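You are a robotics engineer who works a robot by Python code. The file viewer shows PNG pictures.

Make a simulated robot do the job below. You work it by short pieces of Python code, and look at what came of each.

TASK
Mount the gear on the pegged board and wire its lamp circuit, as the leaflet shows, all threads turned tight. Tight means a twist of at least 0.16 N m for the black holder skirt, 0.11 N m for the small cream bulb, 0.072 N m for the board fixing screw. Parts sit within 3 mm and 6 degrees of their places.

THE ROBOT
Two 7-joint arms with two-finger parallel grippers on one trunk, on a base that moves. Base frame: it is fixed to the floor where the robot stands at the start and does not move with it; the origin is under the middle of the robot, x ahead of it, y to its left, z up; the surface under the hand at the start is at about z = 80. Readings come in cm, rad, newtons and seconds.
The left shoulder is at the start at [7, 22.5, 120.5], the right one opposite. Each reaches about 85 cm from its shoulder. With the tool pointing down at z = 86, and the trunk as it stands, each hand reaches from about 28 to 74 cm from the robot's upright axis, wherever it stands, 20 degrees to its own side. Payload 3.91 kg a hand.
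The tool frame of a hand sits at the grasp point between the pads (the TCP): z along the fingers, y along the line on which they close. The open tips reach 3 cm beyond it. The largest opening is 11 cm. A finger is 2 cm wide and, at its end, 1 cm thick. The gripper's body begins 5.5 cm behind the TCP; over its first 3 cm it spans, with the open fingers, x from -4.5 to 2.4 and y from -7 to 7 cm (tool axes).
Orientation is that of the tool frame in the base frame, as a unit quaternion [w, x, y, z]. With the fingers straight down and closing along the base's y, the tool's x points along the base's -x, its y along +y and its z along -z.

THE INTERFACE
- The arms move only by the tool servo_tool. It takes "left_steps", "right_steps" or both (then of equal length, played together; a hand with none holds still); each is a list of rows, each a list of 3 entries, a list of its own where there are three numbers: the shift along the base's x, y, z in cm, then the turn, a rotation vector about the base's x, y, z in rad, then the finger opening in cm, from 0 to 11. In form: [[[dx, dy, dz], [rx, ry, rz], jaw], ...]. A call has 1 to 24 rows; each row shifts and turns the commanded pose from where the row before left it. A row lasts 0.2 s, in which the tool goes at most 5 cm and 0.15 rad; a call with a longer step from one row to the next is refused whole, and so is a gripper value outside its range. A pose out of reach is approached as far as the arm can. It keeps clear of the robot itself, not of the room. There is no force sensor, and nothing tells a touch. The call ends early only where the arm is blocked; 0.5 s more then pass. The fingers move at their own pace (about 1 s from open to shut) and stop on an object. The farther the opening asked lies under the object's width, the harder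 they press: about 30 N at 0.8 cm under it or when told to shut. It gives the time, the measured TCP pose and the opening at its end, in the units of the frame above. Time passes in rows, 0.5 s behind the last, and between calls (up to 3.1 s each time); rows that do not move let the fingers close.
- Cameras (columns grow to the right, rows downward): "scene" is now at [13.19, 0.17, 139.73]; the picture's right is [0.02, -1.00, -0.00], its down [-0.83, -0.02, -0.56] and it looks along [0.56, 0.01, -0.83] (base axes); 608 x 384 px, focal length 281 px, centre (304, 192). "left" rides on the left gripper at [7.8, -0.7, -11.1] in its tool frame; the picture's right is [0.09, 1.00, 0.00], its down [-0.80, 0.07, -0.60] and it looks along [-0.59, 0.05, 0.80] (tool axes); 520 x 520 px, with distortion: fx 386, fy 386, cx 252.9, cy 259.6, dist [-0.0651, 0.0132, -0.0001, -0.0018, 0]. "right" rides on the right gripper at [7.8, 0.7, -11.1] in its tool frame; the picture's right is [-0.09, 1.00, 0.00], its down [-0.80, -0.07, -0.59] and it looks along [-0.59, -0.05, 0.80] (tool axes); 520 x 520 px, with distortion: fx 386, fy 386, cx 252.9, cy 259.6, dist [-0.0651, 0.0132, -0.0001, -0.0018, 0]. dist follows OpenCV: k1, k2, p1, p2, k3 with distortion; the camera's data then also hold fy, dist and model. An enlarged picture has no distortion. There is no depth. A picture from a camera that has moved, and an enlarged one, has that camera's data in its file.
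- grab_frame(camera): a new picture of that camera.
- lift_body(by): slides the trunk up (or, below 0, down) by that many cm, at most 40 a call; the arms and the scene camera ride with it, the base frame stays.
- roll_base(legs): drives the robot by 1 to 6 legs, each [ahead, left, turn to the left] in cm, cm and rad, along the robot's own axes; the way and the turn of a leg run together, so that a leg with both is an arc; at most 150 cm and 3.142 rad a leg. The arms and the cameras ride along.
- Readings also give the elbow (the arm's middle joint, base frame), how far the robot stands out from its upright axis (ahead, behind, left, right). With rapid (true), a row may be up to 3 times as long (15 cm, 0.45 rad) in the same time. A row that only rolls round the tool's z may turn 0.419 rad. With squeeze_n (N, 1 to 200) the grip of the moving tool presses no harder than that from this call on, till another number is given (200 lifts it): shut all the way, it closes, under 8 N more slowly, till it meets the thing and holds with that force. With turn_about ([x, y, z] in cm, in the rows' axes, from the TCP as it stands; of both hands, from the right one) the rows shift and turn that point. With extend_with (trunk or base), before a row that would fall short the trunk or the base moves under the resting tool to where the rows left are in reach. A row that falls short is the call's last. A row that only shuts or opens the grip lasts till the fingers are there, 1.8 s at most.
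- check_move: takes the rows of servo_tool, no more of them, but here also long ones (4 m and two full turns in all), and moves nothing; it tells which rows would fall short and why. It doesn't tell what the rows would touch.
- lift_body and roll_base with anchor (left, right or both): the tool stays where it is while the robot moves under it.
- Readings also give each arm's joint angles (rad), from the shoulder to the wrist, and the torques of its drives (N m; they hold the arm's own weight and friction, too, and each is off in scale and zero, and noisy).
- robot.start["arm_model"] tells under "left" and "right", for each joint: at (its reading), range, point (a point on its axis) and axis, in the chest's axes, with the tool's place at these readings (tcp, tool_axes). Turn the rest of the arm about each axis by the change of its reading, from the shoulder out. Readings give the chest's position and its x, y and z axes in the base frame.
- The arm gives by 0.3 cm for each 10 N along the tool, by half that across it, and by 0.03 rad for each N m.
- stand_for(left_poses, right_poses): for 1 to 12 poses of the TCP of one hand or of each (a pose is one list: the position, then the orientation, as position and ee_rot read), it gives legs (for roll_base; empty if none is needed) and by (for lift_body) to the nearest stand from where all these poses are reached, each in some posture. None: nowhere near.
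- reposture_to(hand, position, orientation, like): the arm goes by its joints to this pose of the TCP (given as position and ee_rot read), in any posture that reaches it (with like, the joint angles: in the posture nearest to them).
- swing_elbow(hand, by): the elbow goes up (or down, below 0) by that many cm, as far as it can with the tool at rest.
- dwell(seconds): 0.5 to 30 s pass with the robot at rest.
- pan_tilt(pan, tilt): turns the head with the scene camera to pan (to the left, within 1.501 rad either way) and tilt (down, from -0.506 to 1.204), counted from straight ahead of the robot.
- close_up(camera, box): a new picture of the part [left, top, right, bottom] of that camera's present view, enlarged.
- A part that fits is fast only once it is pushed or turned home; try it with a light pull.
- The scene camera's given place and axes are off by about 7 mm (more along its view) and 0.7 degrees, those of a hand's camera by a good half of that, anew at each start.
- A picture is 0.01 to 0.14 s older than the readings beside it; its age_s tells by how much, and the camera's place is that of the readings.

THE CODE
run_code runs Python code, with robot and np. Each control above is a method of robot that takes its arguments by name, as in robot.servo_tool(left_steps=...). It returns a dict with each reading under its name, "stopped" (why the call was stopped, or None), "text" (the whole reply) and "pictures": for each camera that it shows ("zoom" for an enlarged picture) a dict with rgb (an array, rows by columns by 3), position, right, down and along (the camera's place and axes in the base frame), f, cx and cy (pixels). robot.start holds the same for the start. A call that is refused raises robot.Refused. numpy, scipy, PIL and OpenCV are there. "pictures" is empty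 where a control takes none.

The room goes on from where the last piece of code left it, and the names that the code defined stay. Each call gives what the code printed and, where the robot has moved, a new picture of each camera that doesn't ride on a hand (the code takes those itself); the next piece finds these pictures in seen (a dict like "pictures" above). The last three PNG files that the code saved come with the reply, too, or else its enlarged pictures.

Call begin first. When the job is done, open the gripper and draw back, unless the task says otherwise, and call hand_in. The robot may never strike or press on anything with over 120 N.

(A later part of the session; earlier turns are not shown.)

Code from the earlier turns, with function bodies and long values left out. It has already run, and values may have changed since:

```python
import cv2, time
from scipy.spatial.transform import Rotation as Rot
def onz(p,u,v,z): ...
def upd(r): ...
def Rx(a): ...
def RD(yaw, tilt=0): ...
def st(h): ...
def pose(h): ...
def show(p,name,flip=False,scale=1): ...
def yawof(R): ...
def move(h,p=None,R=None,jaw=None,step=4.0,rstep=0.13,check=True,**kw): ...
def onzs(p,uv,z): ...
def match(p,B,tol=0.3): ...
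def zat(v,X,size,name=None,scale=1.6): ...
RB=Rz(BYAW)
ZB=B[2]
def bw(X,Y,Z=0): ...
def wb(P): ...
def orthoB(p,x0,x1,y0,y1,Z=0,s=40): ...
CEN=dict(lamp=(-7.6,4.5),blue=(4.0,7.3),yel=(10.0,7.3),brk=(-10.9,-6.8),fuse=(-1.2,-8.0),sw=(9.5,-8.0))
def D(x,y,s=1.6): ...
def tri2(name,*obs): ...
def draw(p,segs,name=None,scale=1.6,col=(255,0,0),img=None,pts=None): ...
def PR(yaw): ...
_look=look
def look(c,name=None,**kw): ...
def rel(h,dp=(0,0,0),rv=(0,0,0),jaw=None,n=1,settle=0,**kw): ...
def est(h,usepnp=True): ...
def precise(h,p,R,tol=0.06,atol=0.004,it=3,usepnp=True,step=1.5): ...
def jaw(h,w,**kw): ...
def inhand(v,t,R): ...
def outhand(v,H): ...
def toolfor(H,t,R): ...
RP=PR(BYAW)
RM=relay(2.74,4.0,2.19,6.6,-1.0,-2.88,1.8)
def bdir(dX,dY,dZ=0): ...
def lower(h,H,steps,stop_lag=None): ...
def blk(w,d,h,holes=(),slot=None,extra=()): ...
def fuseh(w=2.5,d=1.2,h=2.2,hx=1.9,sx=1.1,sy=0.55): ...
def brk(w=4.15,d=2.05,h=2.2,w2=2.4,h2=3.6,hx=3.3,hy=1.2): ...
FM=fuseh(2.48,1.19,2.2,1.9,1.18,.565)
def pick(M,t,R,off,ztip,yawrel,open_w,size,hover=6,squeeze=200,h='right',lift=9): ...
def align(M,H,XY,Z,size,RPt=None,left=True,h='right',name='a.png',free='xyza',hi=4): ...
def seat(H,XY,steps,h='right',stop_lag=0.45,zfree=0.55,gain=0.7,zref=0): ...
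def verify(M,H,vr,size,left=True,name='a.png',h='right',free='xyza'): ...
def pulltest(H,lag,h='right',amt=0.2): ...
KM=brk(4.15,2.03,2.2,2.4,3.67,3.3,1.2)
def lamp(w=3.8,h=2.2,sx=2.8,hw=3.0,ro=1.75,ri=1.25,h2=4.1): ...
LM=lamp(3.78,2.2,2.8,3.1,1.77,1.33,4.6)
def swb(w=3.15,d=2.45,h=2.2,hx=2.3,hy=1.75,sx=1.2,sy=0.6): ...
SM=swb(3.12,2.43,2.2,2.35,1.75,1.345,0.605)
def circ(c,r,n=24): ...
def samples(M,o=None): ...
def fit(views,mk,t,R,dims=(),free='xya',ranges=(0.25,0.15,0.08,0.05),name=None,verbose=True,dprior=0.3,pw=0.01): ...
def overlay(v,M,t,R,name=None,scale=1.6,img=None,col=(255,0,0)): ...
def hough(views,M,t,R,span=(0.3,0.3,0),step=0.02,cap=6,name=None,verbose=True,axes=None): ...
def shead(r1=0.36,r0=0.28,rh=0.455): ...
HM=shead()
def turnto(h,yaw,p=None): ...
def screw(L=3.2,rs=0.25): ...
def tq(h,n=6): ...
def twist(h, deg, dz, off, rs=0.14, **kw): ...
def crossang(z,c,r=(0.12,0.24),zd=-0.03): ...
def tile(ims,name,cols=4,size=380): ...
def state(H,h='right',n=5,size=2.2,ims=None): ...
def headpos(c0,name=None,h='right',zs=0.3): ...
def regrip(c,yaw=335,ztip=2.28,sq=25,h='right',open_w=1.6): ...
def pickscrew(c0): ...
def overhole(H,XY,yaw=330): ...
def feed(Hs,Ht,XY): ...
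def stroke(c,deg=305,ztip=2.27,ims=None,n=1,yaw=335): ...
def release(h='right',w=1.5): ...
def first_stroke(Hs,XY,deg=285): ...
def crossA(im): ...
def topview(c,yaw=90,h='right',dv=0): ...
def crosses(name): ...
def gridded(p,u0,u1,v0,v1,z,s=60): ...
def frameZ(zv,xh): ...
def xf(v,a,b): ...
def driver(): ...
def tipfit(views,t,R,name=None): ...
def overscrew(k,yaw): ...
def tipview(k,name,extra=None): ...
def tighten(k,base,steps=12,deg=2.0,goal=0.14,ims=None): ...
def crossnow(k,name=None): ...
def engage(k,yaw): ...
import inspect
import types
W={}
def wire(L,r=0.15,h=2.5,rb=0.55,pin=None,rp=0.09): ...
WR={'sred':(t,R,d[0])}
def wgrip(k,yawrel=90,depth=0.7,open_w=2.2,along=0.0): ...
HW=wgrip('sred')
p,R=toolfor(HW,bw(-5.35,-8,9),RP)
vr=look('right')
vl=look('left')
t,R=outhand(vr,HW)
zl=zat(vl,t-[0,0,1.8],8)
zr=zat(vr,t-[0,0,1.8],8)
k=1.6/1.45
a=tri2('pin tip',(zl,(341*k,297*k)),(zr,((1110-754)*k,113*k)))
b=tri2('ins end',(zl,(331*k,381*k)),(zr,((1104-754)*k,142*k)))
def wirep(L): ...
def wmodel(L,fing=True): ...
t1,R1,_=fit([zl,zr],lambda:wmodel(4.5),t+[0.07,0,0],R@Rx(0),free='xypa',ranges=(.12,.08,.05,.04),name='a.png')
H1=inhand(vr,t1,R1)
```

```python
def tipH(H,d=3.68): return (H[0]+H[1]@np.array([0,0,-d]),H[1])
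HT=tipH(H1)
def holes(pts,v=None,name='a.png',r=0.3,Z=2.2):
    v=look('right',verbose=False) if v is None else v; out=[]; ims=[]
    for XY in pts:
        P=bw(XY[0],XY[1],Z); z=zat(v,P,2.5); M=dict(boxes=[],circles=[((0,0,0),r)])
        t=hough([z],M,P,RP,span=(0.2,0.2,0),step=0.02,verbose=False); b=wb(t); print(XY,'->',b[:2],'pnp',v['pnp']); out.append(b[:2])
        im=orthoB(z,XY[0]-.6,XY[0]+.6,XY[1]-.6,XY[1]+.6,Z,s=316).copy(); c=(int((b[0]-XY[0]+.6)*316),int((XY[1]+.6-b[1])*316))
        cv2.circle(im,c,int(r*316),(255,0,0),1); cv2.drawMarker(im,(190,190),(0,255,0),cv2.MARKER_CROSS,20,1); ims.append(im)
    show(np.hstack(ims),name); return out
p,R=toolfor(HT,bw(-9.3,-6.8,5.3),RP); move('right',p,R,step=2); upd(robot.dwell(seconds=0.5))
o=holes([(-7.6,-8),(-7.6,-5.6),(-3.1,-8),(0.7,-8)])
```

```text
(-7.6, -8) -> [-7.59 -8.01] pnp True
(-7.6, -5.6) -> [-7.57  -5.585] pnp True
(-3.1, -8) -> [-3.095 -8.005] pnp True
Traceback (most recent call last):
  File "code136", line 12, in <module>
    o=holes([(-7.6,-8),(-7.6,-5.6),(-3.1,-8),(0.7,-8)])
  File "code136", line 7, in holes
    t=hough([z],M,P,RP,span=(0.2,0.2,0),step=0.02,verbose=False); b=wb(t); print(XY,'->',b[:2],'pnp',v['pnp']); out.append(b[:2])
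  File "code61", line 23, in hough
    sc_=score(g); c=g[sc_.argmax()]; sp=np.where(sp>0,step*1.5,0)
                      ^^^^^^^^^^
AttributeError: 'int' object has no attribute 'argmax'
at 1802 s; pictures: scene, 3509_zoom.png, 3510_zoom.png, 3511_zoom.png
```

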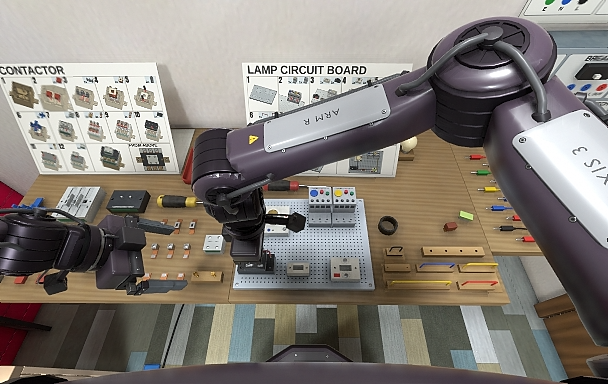

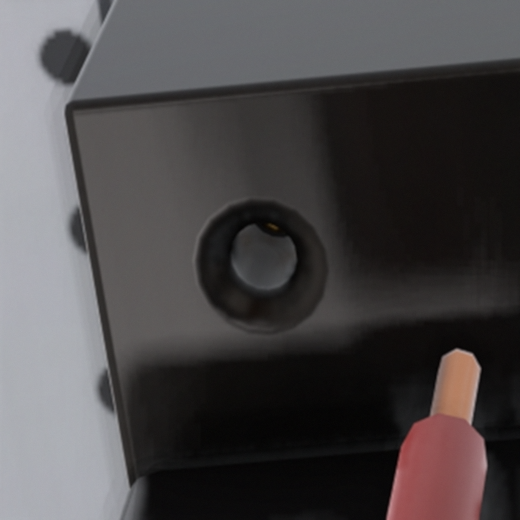

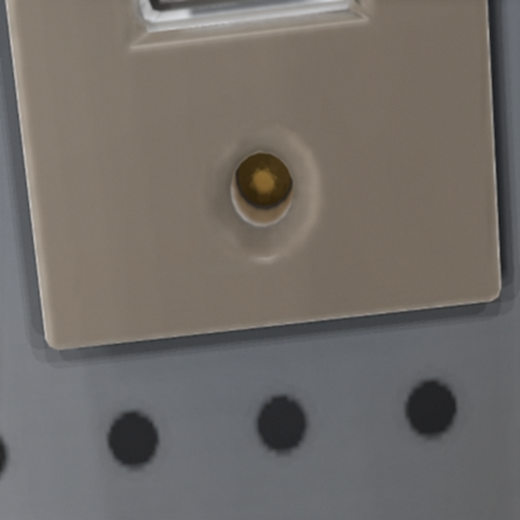

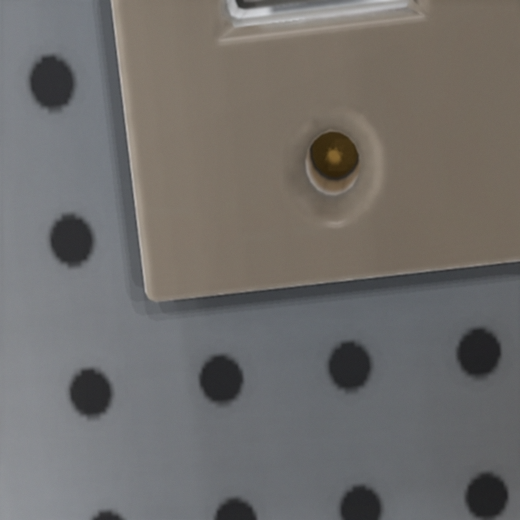

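```python
def wviews(HT,L,holesXY,name='a.png',size=None,left=True,vr=None):
    vr=look('right',verbose=False) if vr is None else vr; t,R=outhand(vr,HT); tb_=t+R@np.array([0,0,3.68]); P=[bw(x,y,2.2) for x,y in holesXY]; ims=[]; zs=[]
    vs=[vr]+([look('left',verbose=False)] if left else [])
    for v in vs:
        z=zat(v,t+[0,0,1.0],size or L+2.5); zs.append(z); im=overlay(z,wmodel(L),tb_,R,scale=1.45,col=(0,255,0)); ims.append(draw(z,[],scale=1.45,img=im,pts=P,col=(0,0,255)))
    show(np.hstack(ims),name); print('tips',wb(t-R[:,0]*L/2),wb(t+R[:,0]*L/2),'up',R[:2,2]); return zs,vr
def whover(HT,XY,Rw,Z=2.5):
    p,R=toolfor(HT,bw(XY[0],XY[1],5.3),Rw); z=pose('right')[0][2]
    move('right',[p[0],p[1],max(z,p[2])],R,step=3); move('right',p,R,step=2)
    p,R=toolfor(HT,bw(XY[0],XY[1],Z+0.7),Rw); precise('right',p,R,it=1)
    p,R=toolfor(HT,bw(XY[0],XY[1],Z),Rw); return precise('right',p,R,tol=0.04,it=4,atol=0.005)
v=whover(HT,(-5.345,-8.005),RP); zs,vr=wviews(HT,4.5,[(-7.6,-8),(-3.1,-8)])
```

```text
right precise err [-0.118  0.053 -0.047] [ 0.002 -0.003  0.005] pnp True it 1
right precise err [ 0.045  0.037 -0.002] [-0.004 -0.001 -0.001] pnp True it 4
tips [-7.585 -8.057  2.512] [-3.085 -8.054  2.492] up [ 0.001 -0.004]
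at 1807 s; pictures: scene, a.png
```

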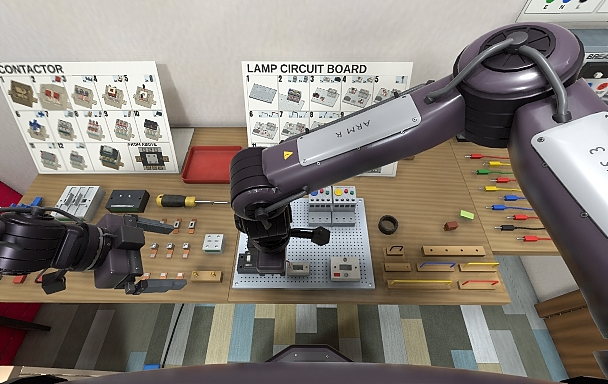

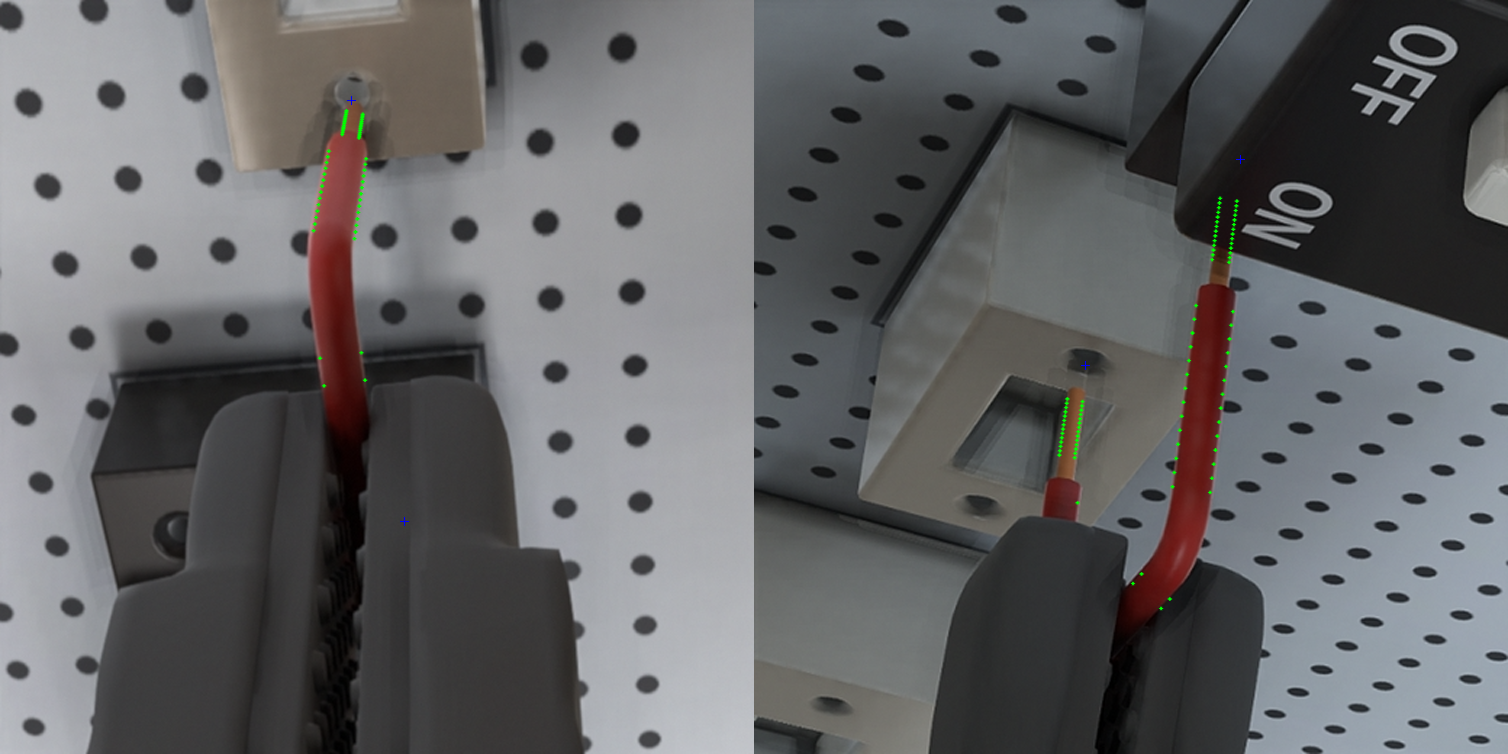

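```python
v,lag=seat(HT,(-5.345,-8.005),[0.2,0.2,0.2,0.2,0.2,0.15,0.15,0.1,0.1,0.1,0.1],gain=0.6,zfree=2.1,stop_lag=0.25)
zs,vr=wviews(HT,4.5,[(-7.6,-8),(-3.1,-8)])
```

```text
cmd 2.3 at [-5.311 -8.044  2.261] yaw 0.03 up [ 0.001 -0.004] lag -0.04 pnp True w 0.21 tq [13.62, 1.04, 7.15, 1.15]
cmd 2.1 at [-5.292 -8.033  2.083] yaw 0.01 up [ 0.001 -0.004] lag -0.02 pnp True w 0.21 tq [13.65, 0.56, 6.96, 1.13]
cmd 1.9 at [-5.341 -8.029  1.879] yaw 0.0 up [ 0.001 -0.004] lag -0.02 pnp True w 0.21 tq [13.52, 0.52, 7.0, 0.91]
cmd 1.7 at [-5.344 -8.031  1.688] yaw 0.01 up [ 0.001 -0.004] lag -0.01 pnp True w 0.21 tq [13.92, 0.63, 6.92, 1.14]
cmd 1.5 at [-5.34  -8.035  1.412] yaw 0.02 up [ 0.001 -0.004] lag -0.09 pnp True w 0.21 tq [13.63, 0.52, 6.83, 1.28]
cmd 1.35 at [-5.337 -8.041  1.348] yaw 0.02 up [ 0.001 -0.005] lag -0.0 pnp True w 0.21 tq [13.74, 0.54, 6.86, 1.3]
cmd 1.2 at [-5.341 -8.049  1.173] yaw 0.03 up [ 0.001 -0.005] lag -0.03 pnp True w 0.21 tq [13.81, 0.59, 6.91, 1.32]
cmd 1.1 at [-5.344 -7.998  1.163] yaw 0.02 up [-0. -0.] lag 0.06 pnp True w 0.21 tq [13.35, 0.24, 6.41, 1.36]
cmd 1.0 at [-5.343 -7.998  1.161] yaw 0.01 up [-0. -0.] lag 0.16 pnp True w 0.21 tq [12.45, 0.17, 5.75, 1.3]
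cmd 0.9 at [-5.343 -7.997  1.159] yaw 0.01 up [-0. -0.] lag 0.26 pnp True w 0.21 tq [11.94, 0.17, 5.4, 1.17]
tips [-7.593 -7.998  1.16 ] [-3.093 -7.997  1.157] up [-0. -0.]
at 1812 s; pictures: scene, a.png
```

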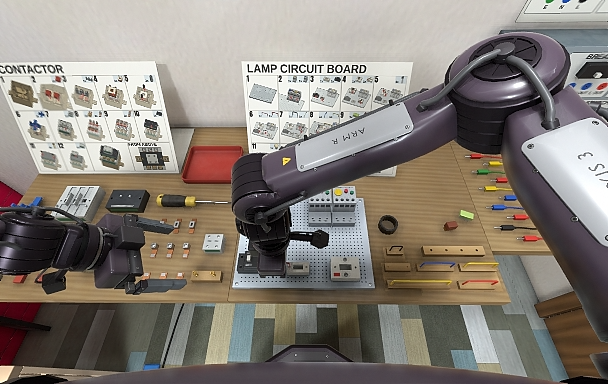

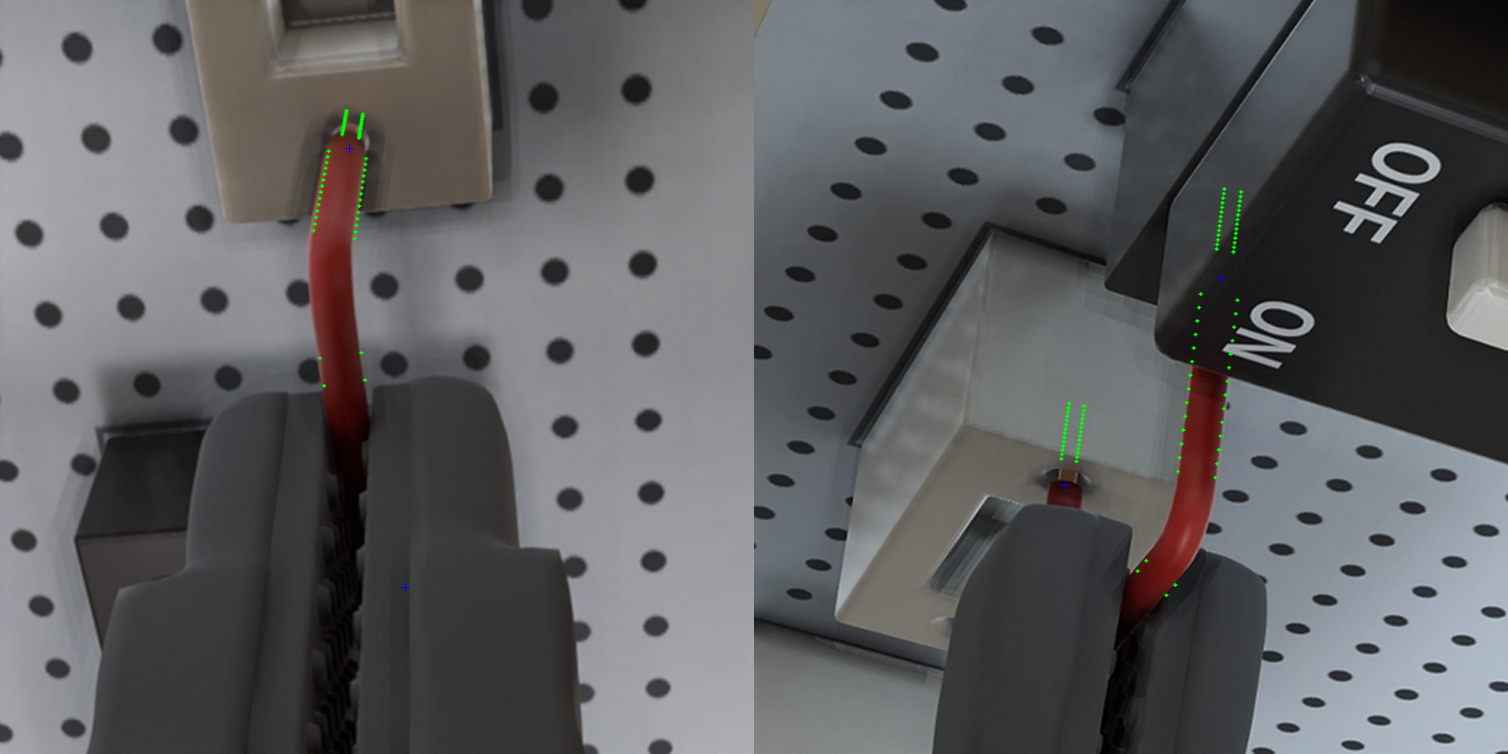

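```python
v=lower('right',HT,[0.1]); lag+=0.1
d=pulltest(HT,lag,amt=0.15)
zs,vr=wviews(HT,4.5,[(-7.6,-8),(-3.1,-8)])
```

```text
cmd 1.06 at [-5.343 -7.997  1.155] yaw 0.01 up [-0. -0.] lag 0.1 pnp True w 0.21 tq [11.09, 0.29, 4.69, 1.11]
pull: moved 0.013
tips [-7.598 -7.999  1.165] [-3.098 -7.998  1.166] up [-0.  0.]
at 1814 s; pictures: scene, a.png
```

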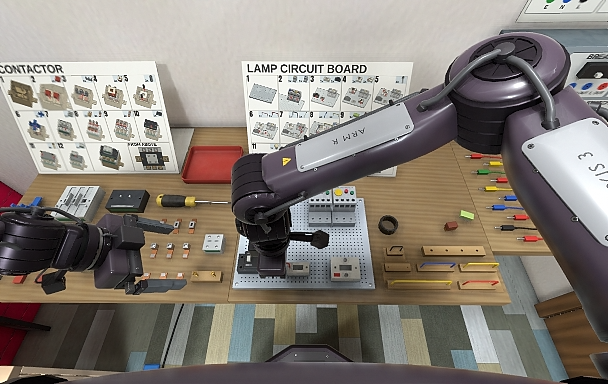

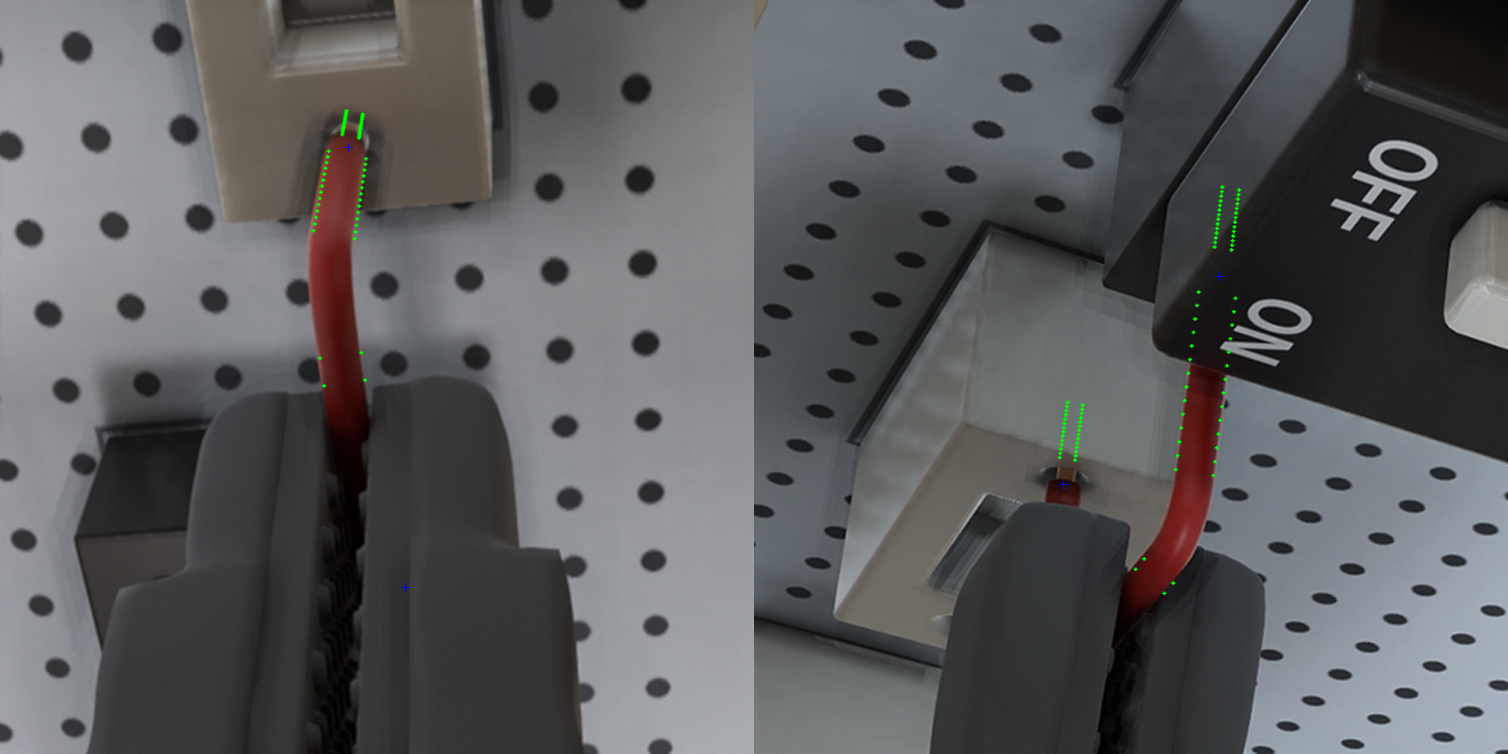

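```python
jaw('right',1.6); rel('right',[0,0,2],n=3); rel('right',[0,0,5],n=2,settle=1)
p,R=pose('right'); move('right',[p[0],p[1]+2,p[2]],RD(89.3),jaw=6); upd(robot.dwell(seconds=0.5))
v=look('right'); z=zat(v,bw(-5.35,-8,3.5),8); im0=overlay(z,wire(4.5,.163),bw(-5.35,-8,4.85),RP,scale=1.45,col=(0,255,0))
for k,a,b in [('lred',(258,68),(447,50)),('syel',(238,195),(414,177)),('blue',(497,170),(685,158))]:
    A=onz(W['c'],*D(*a),83.7) if True else None; B=onz(W['c'],*D(*b),83.7); print(k,A,B,(A+B)/2,np.linalg.norm(A-B))
show(im0,'a.png')
```

```text
width 1.61
pnp n 183 rms 0.1 d [ 0.012 -0.007 -0.027  0.     0.    -0.   ]
right tool [43.066 44.807 95.549] yaw 89.31 z [ 0.001  0.001 -1.   ] w 5.96
lred [39.39 -4.58 83.7 ] [39.456  1.604 83.7  ] [39.423 -1.488 83.7  ] 6.184476671602791
syel [43.407 -6.228 83.7  ] [43.401  0.196 83.7  ] [43.404 -3.016 83.7  ] 6.424006151097458
blue [43.421  3.172 83.7  ] [43.535  9.942 83.7  ] [43.478  6.557 83.7  ] 6.771138075257449
at 1819 s; pictures: scene, a.png
```

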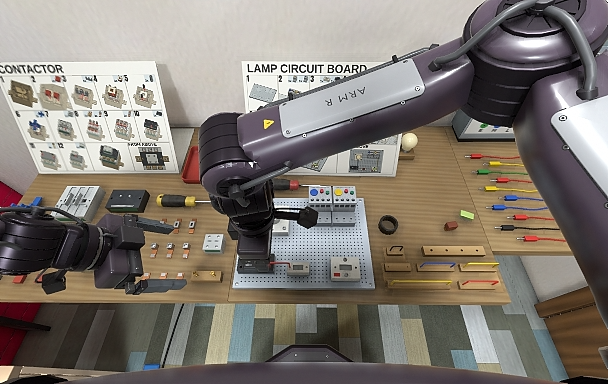

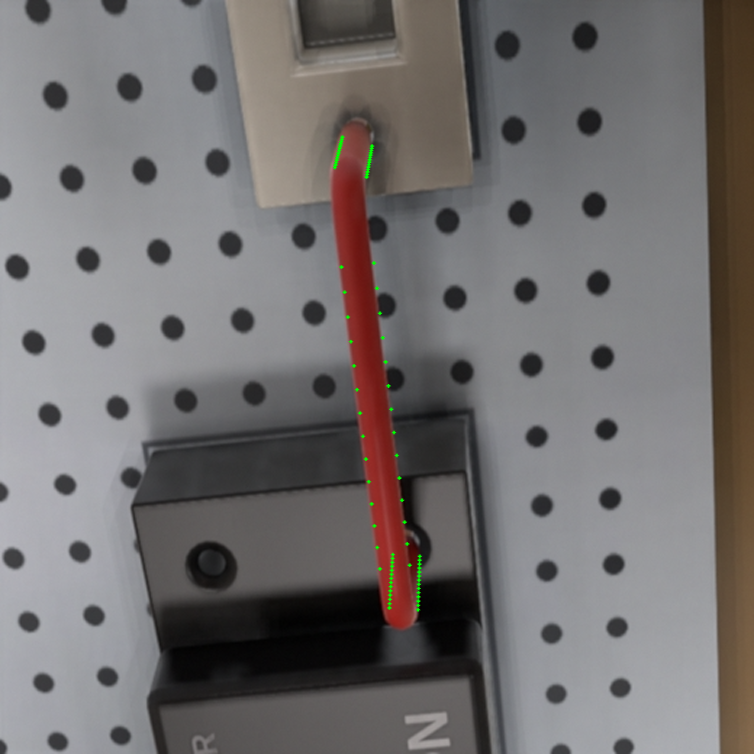

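```python
HO={}
def hv(X,Y,pts,z=93.5,name='a.png'):
    P=bw(X,Y,0); move('right',[P[0],P[1],z],RD(89.3),jaw=9); upd(robot.dwell(seconds=0.5)); o=holes(pts,name=name)
    for a,b in zip(pts,o): HO[a]=b
hv(-7,3,[(-7.6,1.4),(-4.5,4.5)],z=94,name='a.png')
hv(0,-8,[(0.7,-8)],name='b.png')
hv(7.5,-8,[(7.15,-8),(11.85,-8)],name='b.png')
hv(8,2.5,[(8.2,4.5),(11.8,4.5)],z=94,name='c.png')
hv(2.5,2.5,[(2.2,4.5),(5.8,4.5)],z=94,name='d.png')
```

```text
Traceback (most recent call last):
  File "code141", line 3, in hv
    P=bw(X,Y,0); move('right',[P[0],P[1],z],RD(89.3),jaw=9); upd(robot.dwell(seconds=0.5)); o=holes(pts,name=name)
                                                                                              ~~~~~^^^^^^^^^^^^^^^
  File "code136", line 4, in holes
    v=look('right',verbose=False) if v is None else v; out=[]; ims=[]
      ~~~~^^^^^^^^^^^^^^^^^^^^^^^
  File "code21", line 12, in look
    I,uv=match(p,B)
         ~~~~~^^^^^
  File "code20", line 27, in match
    W=onzs(p,p['dots'],B[2]); Rb=Rot.from_rotvec(B[3:6]).as_matrix(); L=(W-B[:3])@Rb
                                 ~~~~~~~~~~~~~~~^^^^^^^^
ValueError: Expected `rot_vec` to have shape (3,) or (N, 3), got (0,)
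at 1822 s; pictures: scene
```

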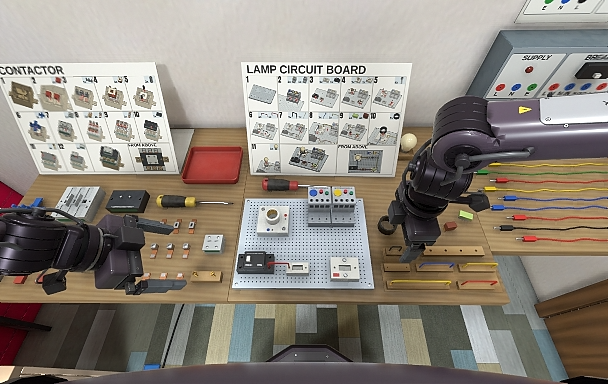

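```python
st('right')
import dis
def gl(f):
    s=set()
    def rec(c):
        for i in dis.get_instructions(c):
            if i.opname=='LOAD_GLOBAL': s.add(i.argval)
        for k_ in c.co_consts:
            if hasattr(k_,'co_code'): rec(k_)
    rec(f.__code__); return s
G=globals(); used={}
for n_,f_ in list(G.items()):
    if isinstance(f_,types.FunctionType) and f_.__globals__ is G:
        for g_ in gl(f_):
            if g_ in G and not callable(G[g_]) and not isinstance(G[g_],types.ModuleType): used.setdefault(g_,[]).append(n_)
print(used)
print([(n_,x_) for n_,x_ in G.items() if isinstance(x_,np.ndarray) and x_.shape==(6,)])
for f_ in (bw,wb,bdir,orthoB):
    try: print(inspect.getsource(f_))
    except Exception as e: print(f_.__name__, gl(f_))
```

```text
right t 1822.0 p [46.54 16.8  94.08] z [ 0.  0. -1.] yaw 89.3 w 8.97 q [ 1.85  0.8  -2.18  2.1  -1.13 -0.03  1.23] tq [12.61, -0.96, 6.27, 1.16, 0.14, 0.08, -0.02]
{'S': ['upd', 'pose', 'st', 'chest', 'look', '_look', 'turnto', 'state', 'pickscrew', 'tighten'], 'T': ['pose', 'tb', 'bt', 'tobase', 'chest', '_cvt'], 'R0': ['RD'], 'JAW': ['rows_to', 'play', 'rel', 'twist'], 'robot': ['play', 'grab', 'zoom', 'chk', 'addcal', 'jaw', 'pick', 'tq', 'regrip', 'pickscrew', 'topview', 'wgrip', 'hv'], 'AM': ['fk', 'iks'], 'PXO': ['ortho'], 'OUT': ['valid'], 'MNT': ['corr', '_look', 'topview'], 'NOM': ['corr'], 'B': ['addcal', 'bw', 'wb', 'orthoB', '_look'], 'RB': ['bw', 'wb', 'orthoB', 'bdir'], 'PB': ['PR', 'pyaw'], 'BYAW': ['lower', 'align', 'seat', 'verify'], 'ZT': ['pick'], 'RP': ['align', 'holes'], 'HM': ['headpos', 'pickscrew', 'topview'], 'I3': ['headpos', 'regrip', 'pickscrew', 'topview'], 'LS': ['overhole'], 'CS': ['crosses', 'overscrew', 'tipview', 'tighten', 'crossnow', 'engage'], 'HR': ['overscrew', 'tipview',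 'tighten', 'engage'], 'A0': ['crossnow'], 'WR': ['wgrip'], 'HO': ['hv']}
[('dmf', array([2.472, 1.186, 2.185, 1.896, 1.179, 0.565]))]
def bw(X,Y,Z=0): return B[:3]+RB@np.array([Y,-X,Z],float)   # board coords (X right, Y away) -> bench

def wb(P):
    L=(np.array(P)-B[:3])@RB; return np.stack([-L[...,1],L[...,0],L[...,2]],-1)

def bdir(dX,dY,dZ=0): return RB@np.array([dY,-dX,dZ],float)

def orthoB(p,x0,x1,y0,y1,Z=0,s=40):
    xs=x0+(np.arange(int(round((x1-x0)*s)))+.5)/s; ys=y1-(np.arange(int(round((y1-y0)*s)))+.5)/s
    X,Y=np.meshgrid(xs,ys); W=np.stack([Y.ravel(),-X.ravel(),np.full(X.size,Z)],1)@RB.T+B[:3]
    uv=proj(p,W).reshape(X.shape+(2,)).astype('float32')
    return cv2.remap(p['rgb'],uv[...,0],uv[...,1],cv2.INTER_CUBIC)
at 1822 s; pictures: none, as the robot has not moved
```

```python
t_,R_=outhand(vr,HT)
o1=(t_-R_[:,0]*2.25)-RB@np.array([-7.999,7.598,1.165]); o2=(t_+R_[:,0]*2.25)-RB@np.array([-7.998,3.098,1.166]); print(o1,o2,ZB)
B=np.r_[(o1+o2)/2,Rot.from_matrix(RB).as_rotvec()]; B_SAFE=B.copy(); print(B)
print(toolfor(HW,bw(-5.35,-8,9),RP)[0],'was [43.167 42.717 92.748]')
v=look('right')
```

```text
[51.042 37.26  81.364] [51.042 37.26  81.365] 81.36479698249325
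[51.042 37.26  81.365  0.     0.    -0.012]
[43.168 42.718 92.748] was [43.167 42.717 92.748]
Traceback (most recent call last):
  File "code143", line 5, in <module>
    v=look('right')
  File "code21", line 12, in look
    I,uv=match(p,B)
         ~~~~~^^^^^
  File "code20", line 28, in match
    G=np.stack([-L[:,1],L[:,0]],1)/B[6]; I=np.round(G)
                                   ~^^^
IndexError: index 6 is out of bounds for axis 0 with size 6
at 1822 s; pictures: none, as the robot has not moved
```

```python
print([(n_,x_) for n_,x_ in G.items() if isinstance(x_,np.ndarray) and x_.ndim==1 and 7<=len(x_)<=30 and abs(x_[0]-51)<1 or (isinstance(x_,np.ndarray) and x_.ndim==1 and 7<=len(x_)<=30 and np.any(np.abs(x_-51.04)<0.1))])
print(vr.keys())
Ls=[]
for v_ in [vr,vl,W['a'],W['b'],W['e'],W['f']]:
    Wd=onzs(v_,v_['dots'],B[2]); Ls.append(wb(Wd)[:,:2])
Ls=np.vstack(Ls)
ps=np.arange(0.6,1.1,0.0001); sc_=[np.cos(2*np.pi*Ls/p_).mean() for p_ in ps]; p_=ps[np.argmax(sc_)]; print(p_,max(sc_))
I_=np.round(Ls/p_); ok=np.abs(Ls-I_*p_).max(1)<0.03; print(ok.sum(),(Ls[ok]*I_[ok]).sum()/(I_[ok]**2).sum(), (Ls[ok]-I_[ok]*p_).mean(0))
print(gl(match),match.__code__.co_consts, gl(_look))
```

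```text
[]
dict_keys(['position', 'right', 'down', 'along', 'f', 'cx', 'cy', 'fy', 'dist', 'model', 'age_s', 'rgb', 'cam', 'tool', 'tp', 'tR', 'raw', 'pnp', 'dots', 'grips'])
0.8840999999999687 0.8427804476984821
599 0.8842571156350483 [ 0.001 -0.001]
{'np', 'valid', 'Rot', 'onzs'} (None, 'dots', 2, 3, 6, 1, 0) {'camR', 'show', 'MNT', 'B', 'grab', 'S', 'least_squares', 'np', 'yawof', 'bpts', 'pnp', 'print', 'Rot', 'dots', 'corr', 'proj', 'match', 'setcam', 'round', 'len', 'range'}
at 1822 s; pictures: none, as the robot has not moved
```

```python
B=np.r_[B_SAFE[:6],0.88424]; B_SAFE=B.copy()
v=look('right')
hv(-7,3,[(-7.6,1.4),(-4.5,4.5)],z=94,name='a.png'); v=look('right')
hv(0,-8,[(0.7,-8)],name='b.png')
hv(7.5,-8,[(7.15,-8),(11.85,-8)],name='b.png')
hv(8,2.5,[(8.2,4.5),(11.8,4.5)],z=94,name='c.png')
hv(2.5,2.5,[(2.2,4.5),(5.8,4.5)],z=94,name='d.png'); v=look('right')
```

```text
pnp n 111 rms 0.09 d [ 0.092 -0.042 -0.037 -0.    -0.    -0.   ]
right tool [46.615 16.791 94.049] yaw 89.31 z [ 0.001  0.    -1.   ] w 8.97
(-7.6, 1.4) -> [-7.58  1.42] pnp True
(-4.5, 4.5) -> [-4.485  4.49 ] pnp True
pnp n 214 rms 0.11 d [ 0.005  0.01  -0.025  0.    -0.001  0.001]
right tool [54.023 44.275 94.   ] yaw 89.32 z [ 0.     0.001 -1.   ] w 8.97
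(0.7, -8) -> [ 0.695 -8.005] pnp True
(7.15, -8) -> [ 7.19 -7.98] pnp True
(11.85, -8) -> [11.805 -8.021] pnp True
(8.2, 4.5) -> [8.144 4.584] pnp True
(11.8, 4.5) -> [11.82  4.52] pnp True
(2.2, 4.5) -> [2.16 4.49] pnp True
(5.8, 4.5) -> [5.8   4.525] pnp True
pnp n 278 rms 0.09 d [ 0.02   0.035  0.025  0.001 -0.     0.001]
right tool [53.493 34.72  93.944] yaw 89.3 z [ 0.001  0.    -1.   ] w 8.97
at 1831 s; pictures: scene, b.png, c.png, d.png
```

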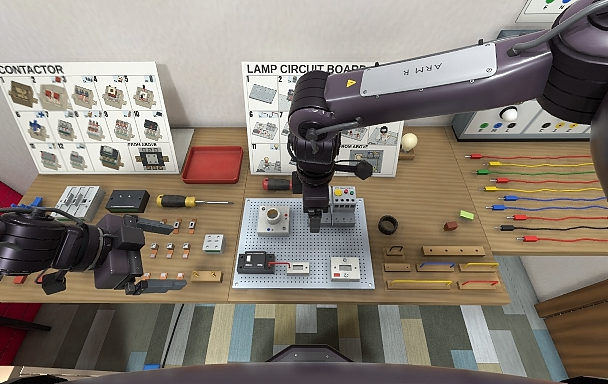

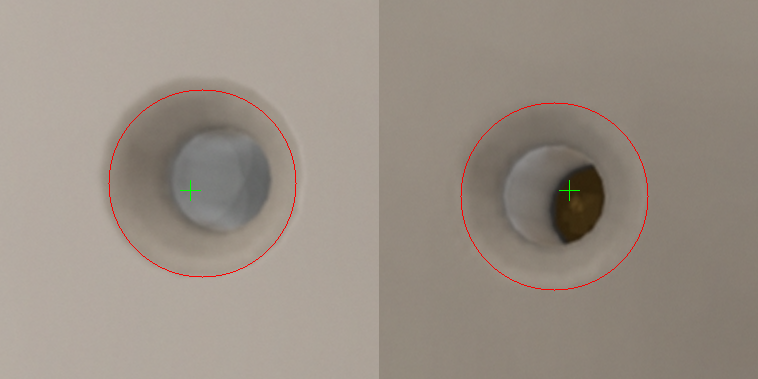

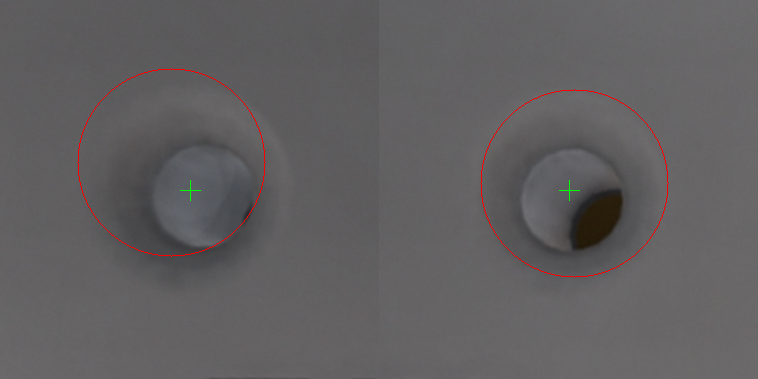

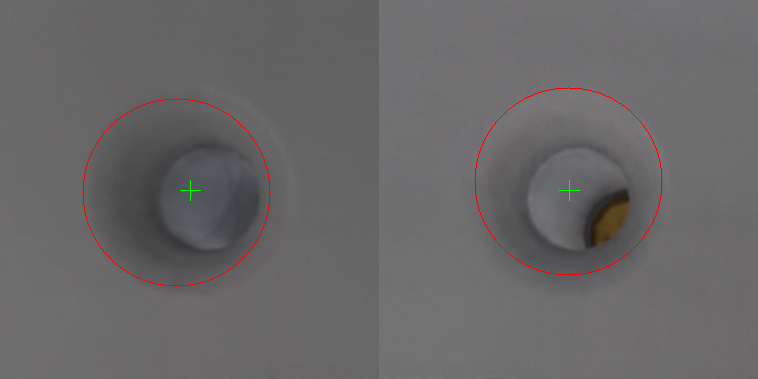

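```python
def wsurvey(key,c,L,yaw2=25,h=90.5):
    c=np.array([c[0],c[1],83.86]); zs=[]; z0=max(pose('right')[0][2],h)
    move('right',[c[0],c[1],z0],RD(60),jaw=9)
    for yw in (yaw2,89.3):
        Rg=RD(yw); p_=c-Rg[:,0]*(0.8 if yw<80 else 0.3); p_[2]=h
        move('right',p_,Rg,jaw=9,step=2); upd(robot.dwell(seconds=0.5)); v=look('right'); zs.append(zat(v,c-[0,0,1],L+3))
    R_=PR(-0.7); t_=hough(zs,wire(L,.163),c,R_,span=(0.4,0.4,0),step=0.03)
    t_,R_,d_=fit(zs,lambda l:wire(l,.163),t_,R_,dims=(L,),free='xypa',ranges=(.15,.1,.06,.04),name='a.png')
    WR[key]=(t_,R_,L); return zs
zs=wsurvey('lred',(39.42,-1.49),6.5)
```

```text
right tool [40.053 -1.157 90.692] yaw 24.96 z [-0.004 -0.003 -1.   ] w 8.97
right tool [39.445 -1.082 90.421] yaw 89.23 z [-0.004  0.007 -1.   ] w 8.97
hough [39.48  -1.595 83.86 ] shift [ 0.06  -0.105  0.   ] score 0.64
fit t [39.466 -1.593 83.86 ] yaw -0.71 up [-0.023 -0.     1.   ] dims [6.473] n 118 med 0.0027
at 1838 s; pictures: scene, a.png
```

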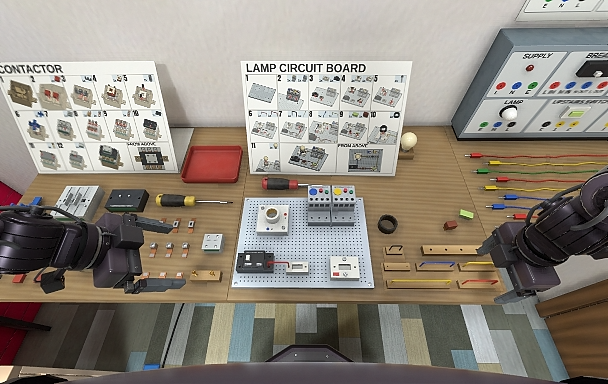

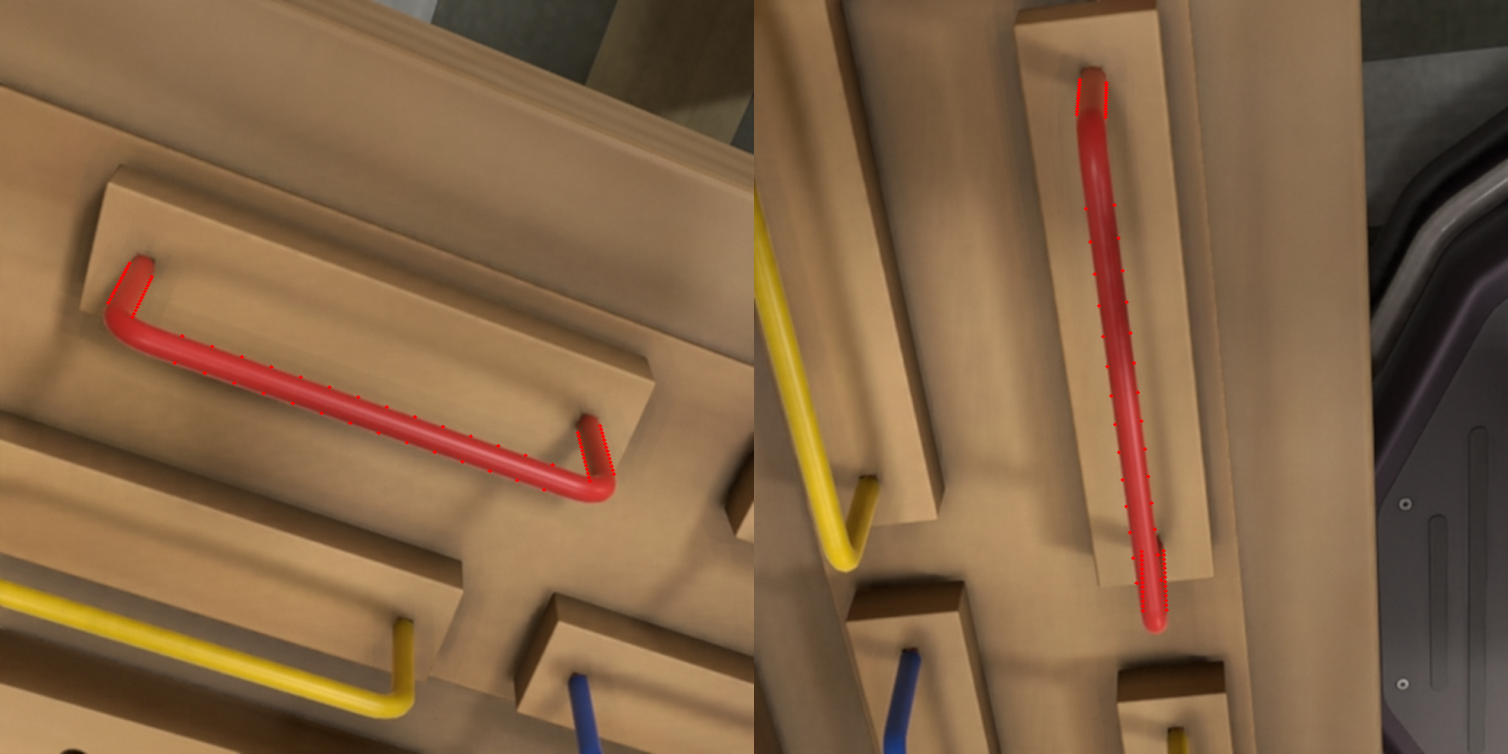

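```python
HW=wgrip('lred',depth=0.75)
```

```text
right precise err [ 0.03   0.136 -0.051] [-0.    -0.002  0.002] pnp False it 1
right precise err [0.195 0.111 0.036] [ 0.     0.005 -0.007] pnp False it 3
width 0.2
right tool [39.292 -1.704 86.115] yaw 89.49 z [ 0.004  0.001 -1.   ] w 0.2
(array([-0.11 , -0.164,  2.256]), array([[ 1.   ,  0.004, -0.001],
       [ 0.004, -1.   ,  0.018],
       [-0.001, -0.018, -1.   ]]))
at 1845 s; pictures: scene, a.png
```

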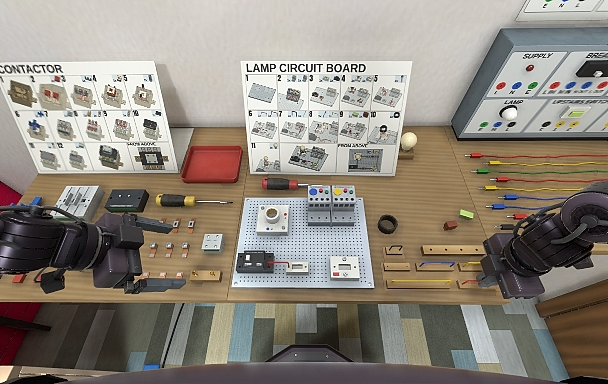

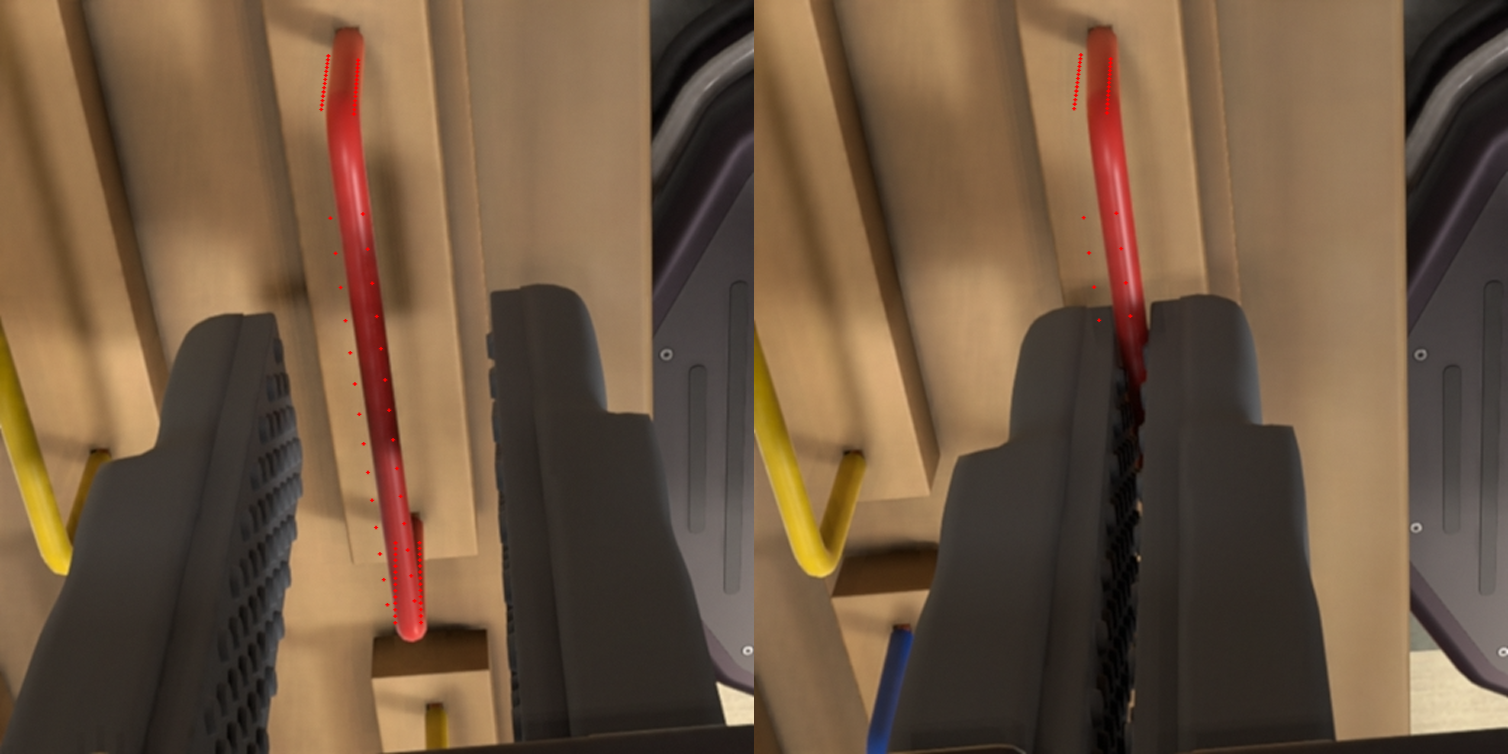

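```python
def wlift(HW,L,Rw=None,at=(-3.5,-8,10.5)):
    rel('right',[0,0,1.5],n=6,settle=1); rel('right',[0,0,6],n=3,settle=1)
    H0=(np.array([HW[0][0],0,HW[0][2]]),np.diag([1.,-1,-1]))
    p,R=toolfor(H0,bw(*at),RP if Rw is None else Rw); move('right',[p[0],p[1],max(p[2],95)],R,step=4); move('right',p,R,step=2); upd(robot.dwell(seconds=0.5)); return H0
def wmeasure(H0,L,name='a.png'):
    vr=look('right',verbose=False); vl=look('left',verbose=False); t,R=outhand(vr,H0); print('pnp',vr['pnp'],vl['pnp'])
    zs=[zat(v,t-[0,0,1.8]+R[:,0]*o_,s_) for v,o_,s_ in((vl,0,L+2.5),(vr,L/2-1,6))]
    return zs,vr,t,R
H0=wlift(HW,6.5); zs,vr,t,R=wmeasure(H0,6.5)
show(np.hstack([overlay(z,wmodel(6.5),t,R,scale=1.45,col=(0,255,0)) for z in zs]),'a.png'); print(HM)
```

```text
pnp True True
{'boxes': [], 'circles': [((0, 0, 0), 0.36), ((0, 0, 0), 0.28)], 'nc': 24, 'cyls': [((0, 0, -0.12), (0, 0, -0.4), 0.455)], 'arcs': [((0, 0, -0.42), 0.455, 1), ((0, 0, -0.12), 0.455, 1)], 'n': 7}
at 1853 s; pictures: scene, a.png
```

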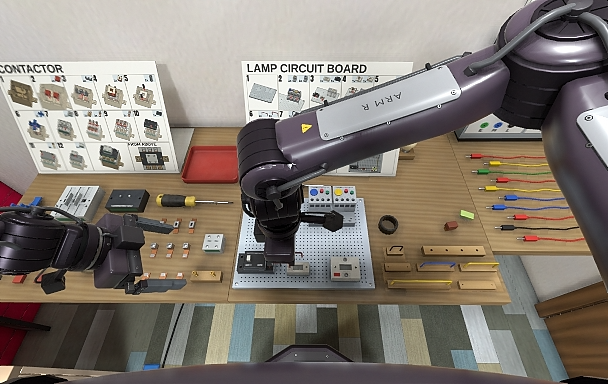

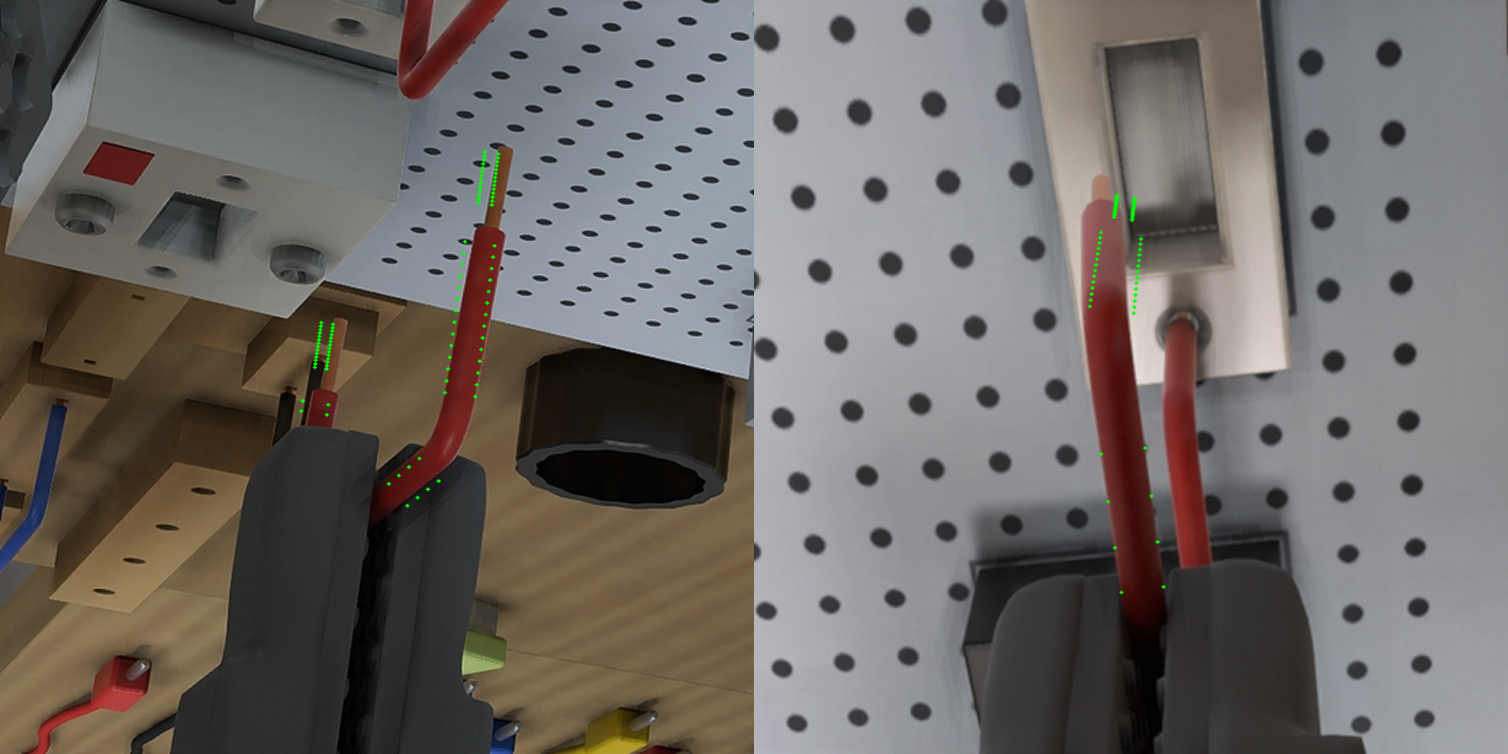

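```python
def wmodel(L,fing=True):
    M=wirep(L); M['arcs']=[((s*L/2,0,z_),r_,1) for s in(-1,1) for z_,r_ in((-2.68,.163),(-3.68,.07))]
    M['boxes']=[[-1.15,1.15,0.1,1.4,-0.9,2.1],[-1.15,1.15,-1.4,-0.1,-0.9,2.1],[-1.15,1.15,-1.75,1.75,2.0,9]] if fing else []
    return M
def wfit(zs,vr,t,R,L,pl,pr,name='a.png'):
    kk=1.6/1.45; a=tri2('pin tip',(zs[0],(pl[0]*kk,pl[1]*kk)),(zs[1],((pr[0]-754)*kk,pr[1]*kk))); d=R.T@(a-t); print('tip in model',d)
    R2=R@Rx(np.degrees(np.arctan2(d[1],3.68))); t2=a-R2@np.array([L/2,0,-3.68])
    fr='xyzpa' if abs(R[1,0])>0.7 else 'xyzra'
    t2,R2,_=fit(zs,lambda:wmodel(L),t2,R2,free=fr,ranges=(.08,.06,.05,.04)); H=inhand(vr,t2,R2); print(H,'tip',R2.T@(a-t2))
    show(np.hstack([overlay(z,wmodel(L),t2,R2,scale=1.45,col=(0,255,0)) for z in zs]),name); return H
H1=wfit(zs,vr,t,R,6.5,(341,320),(1101,180))
```

```text
pin tip [43.34 37.51 88.14] [[0.1, 0.0], [0.1, -0.0]]
tip in model [ 3.373  0.203 -3.703]
fit t [43.182 40.8   91.821] yaw -0.8 up [-0.057  0.002  0.998] dims [] n 163 med 0.0047
(array([-0.019,  0.004,  2.273]), array([[ 1.   , -0.003,  0.   ],
       [-0.003, -0.998,  0.055],
       [ 0.   , -0.055, -0.998]])) tip [ 3.282 -0.006 -3.691]
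at 1853 s; pictures: a.png
```

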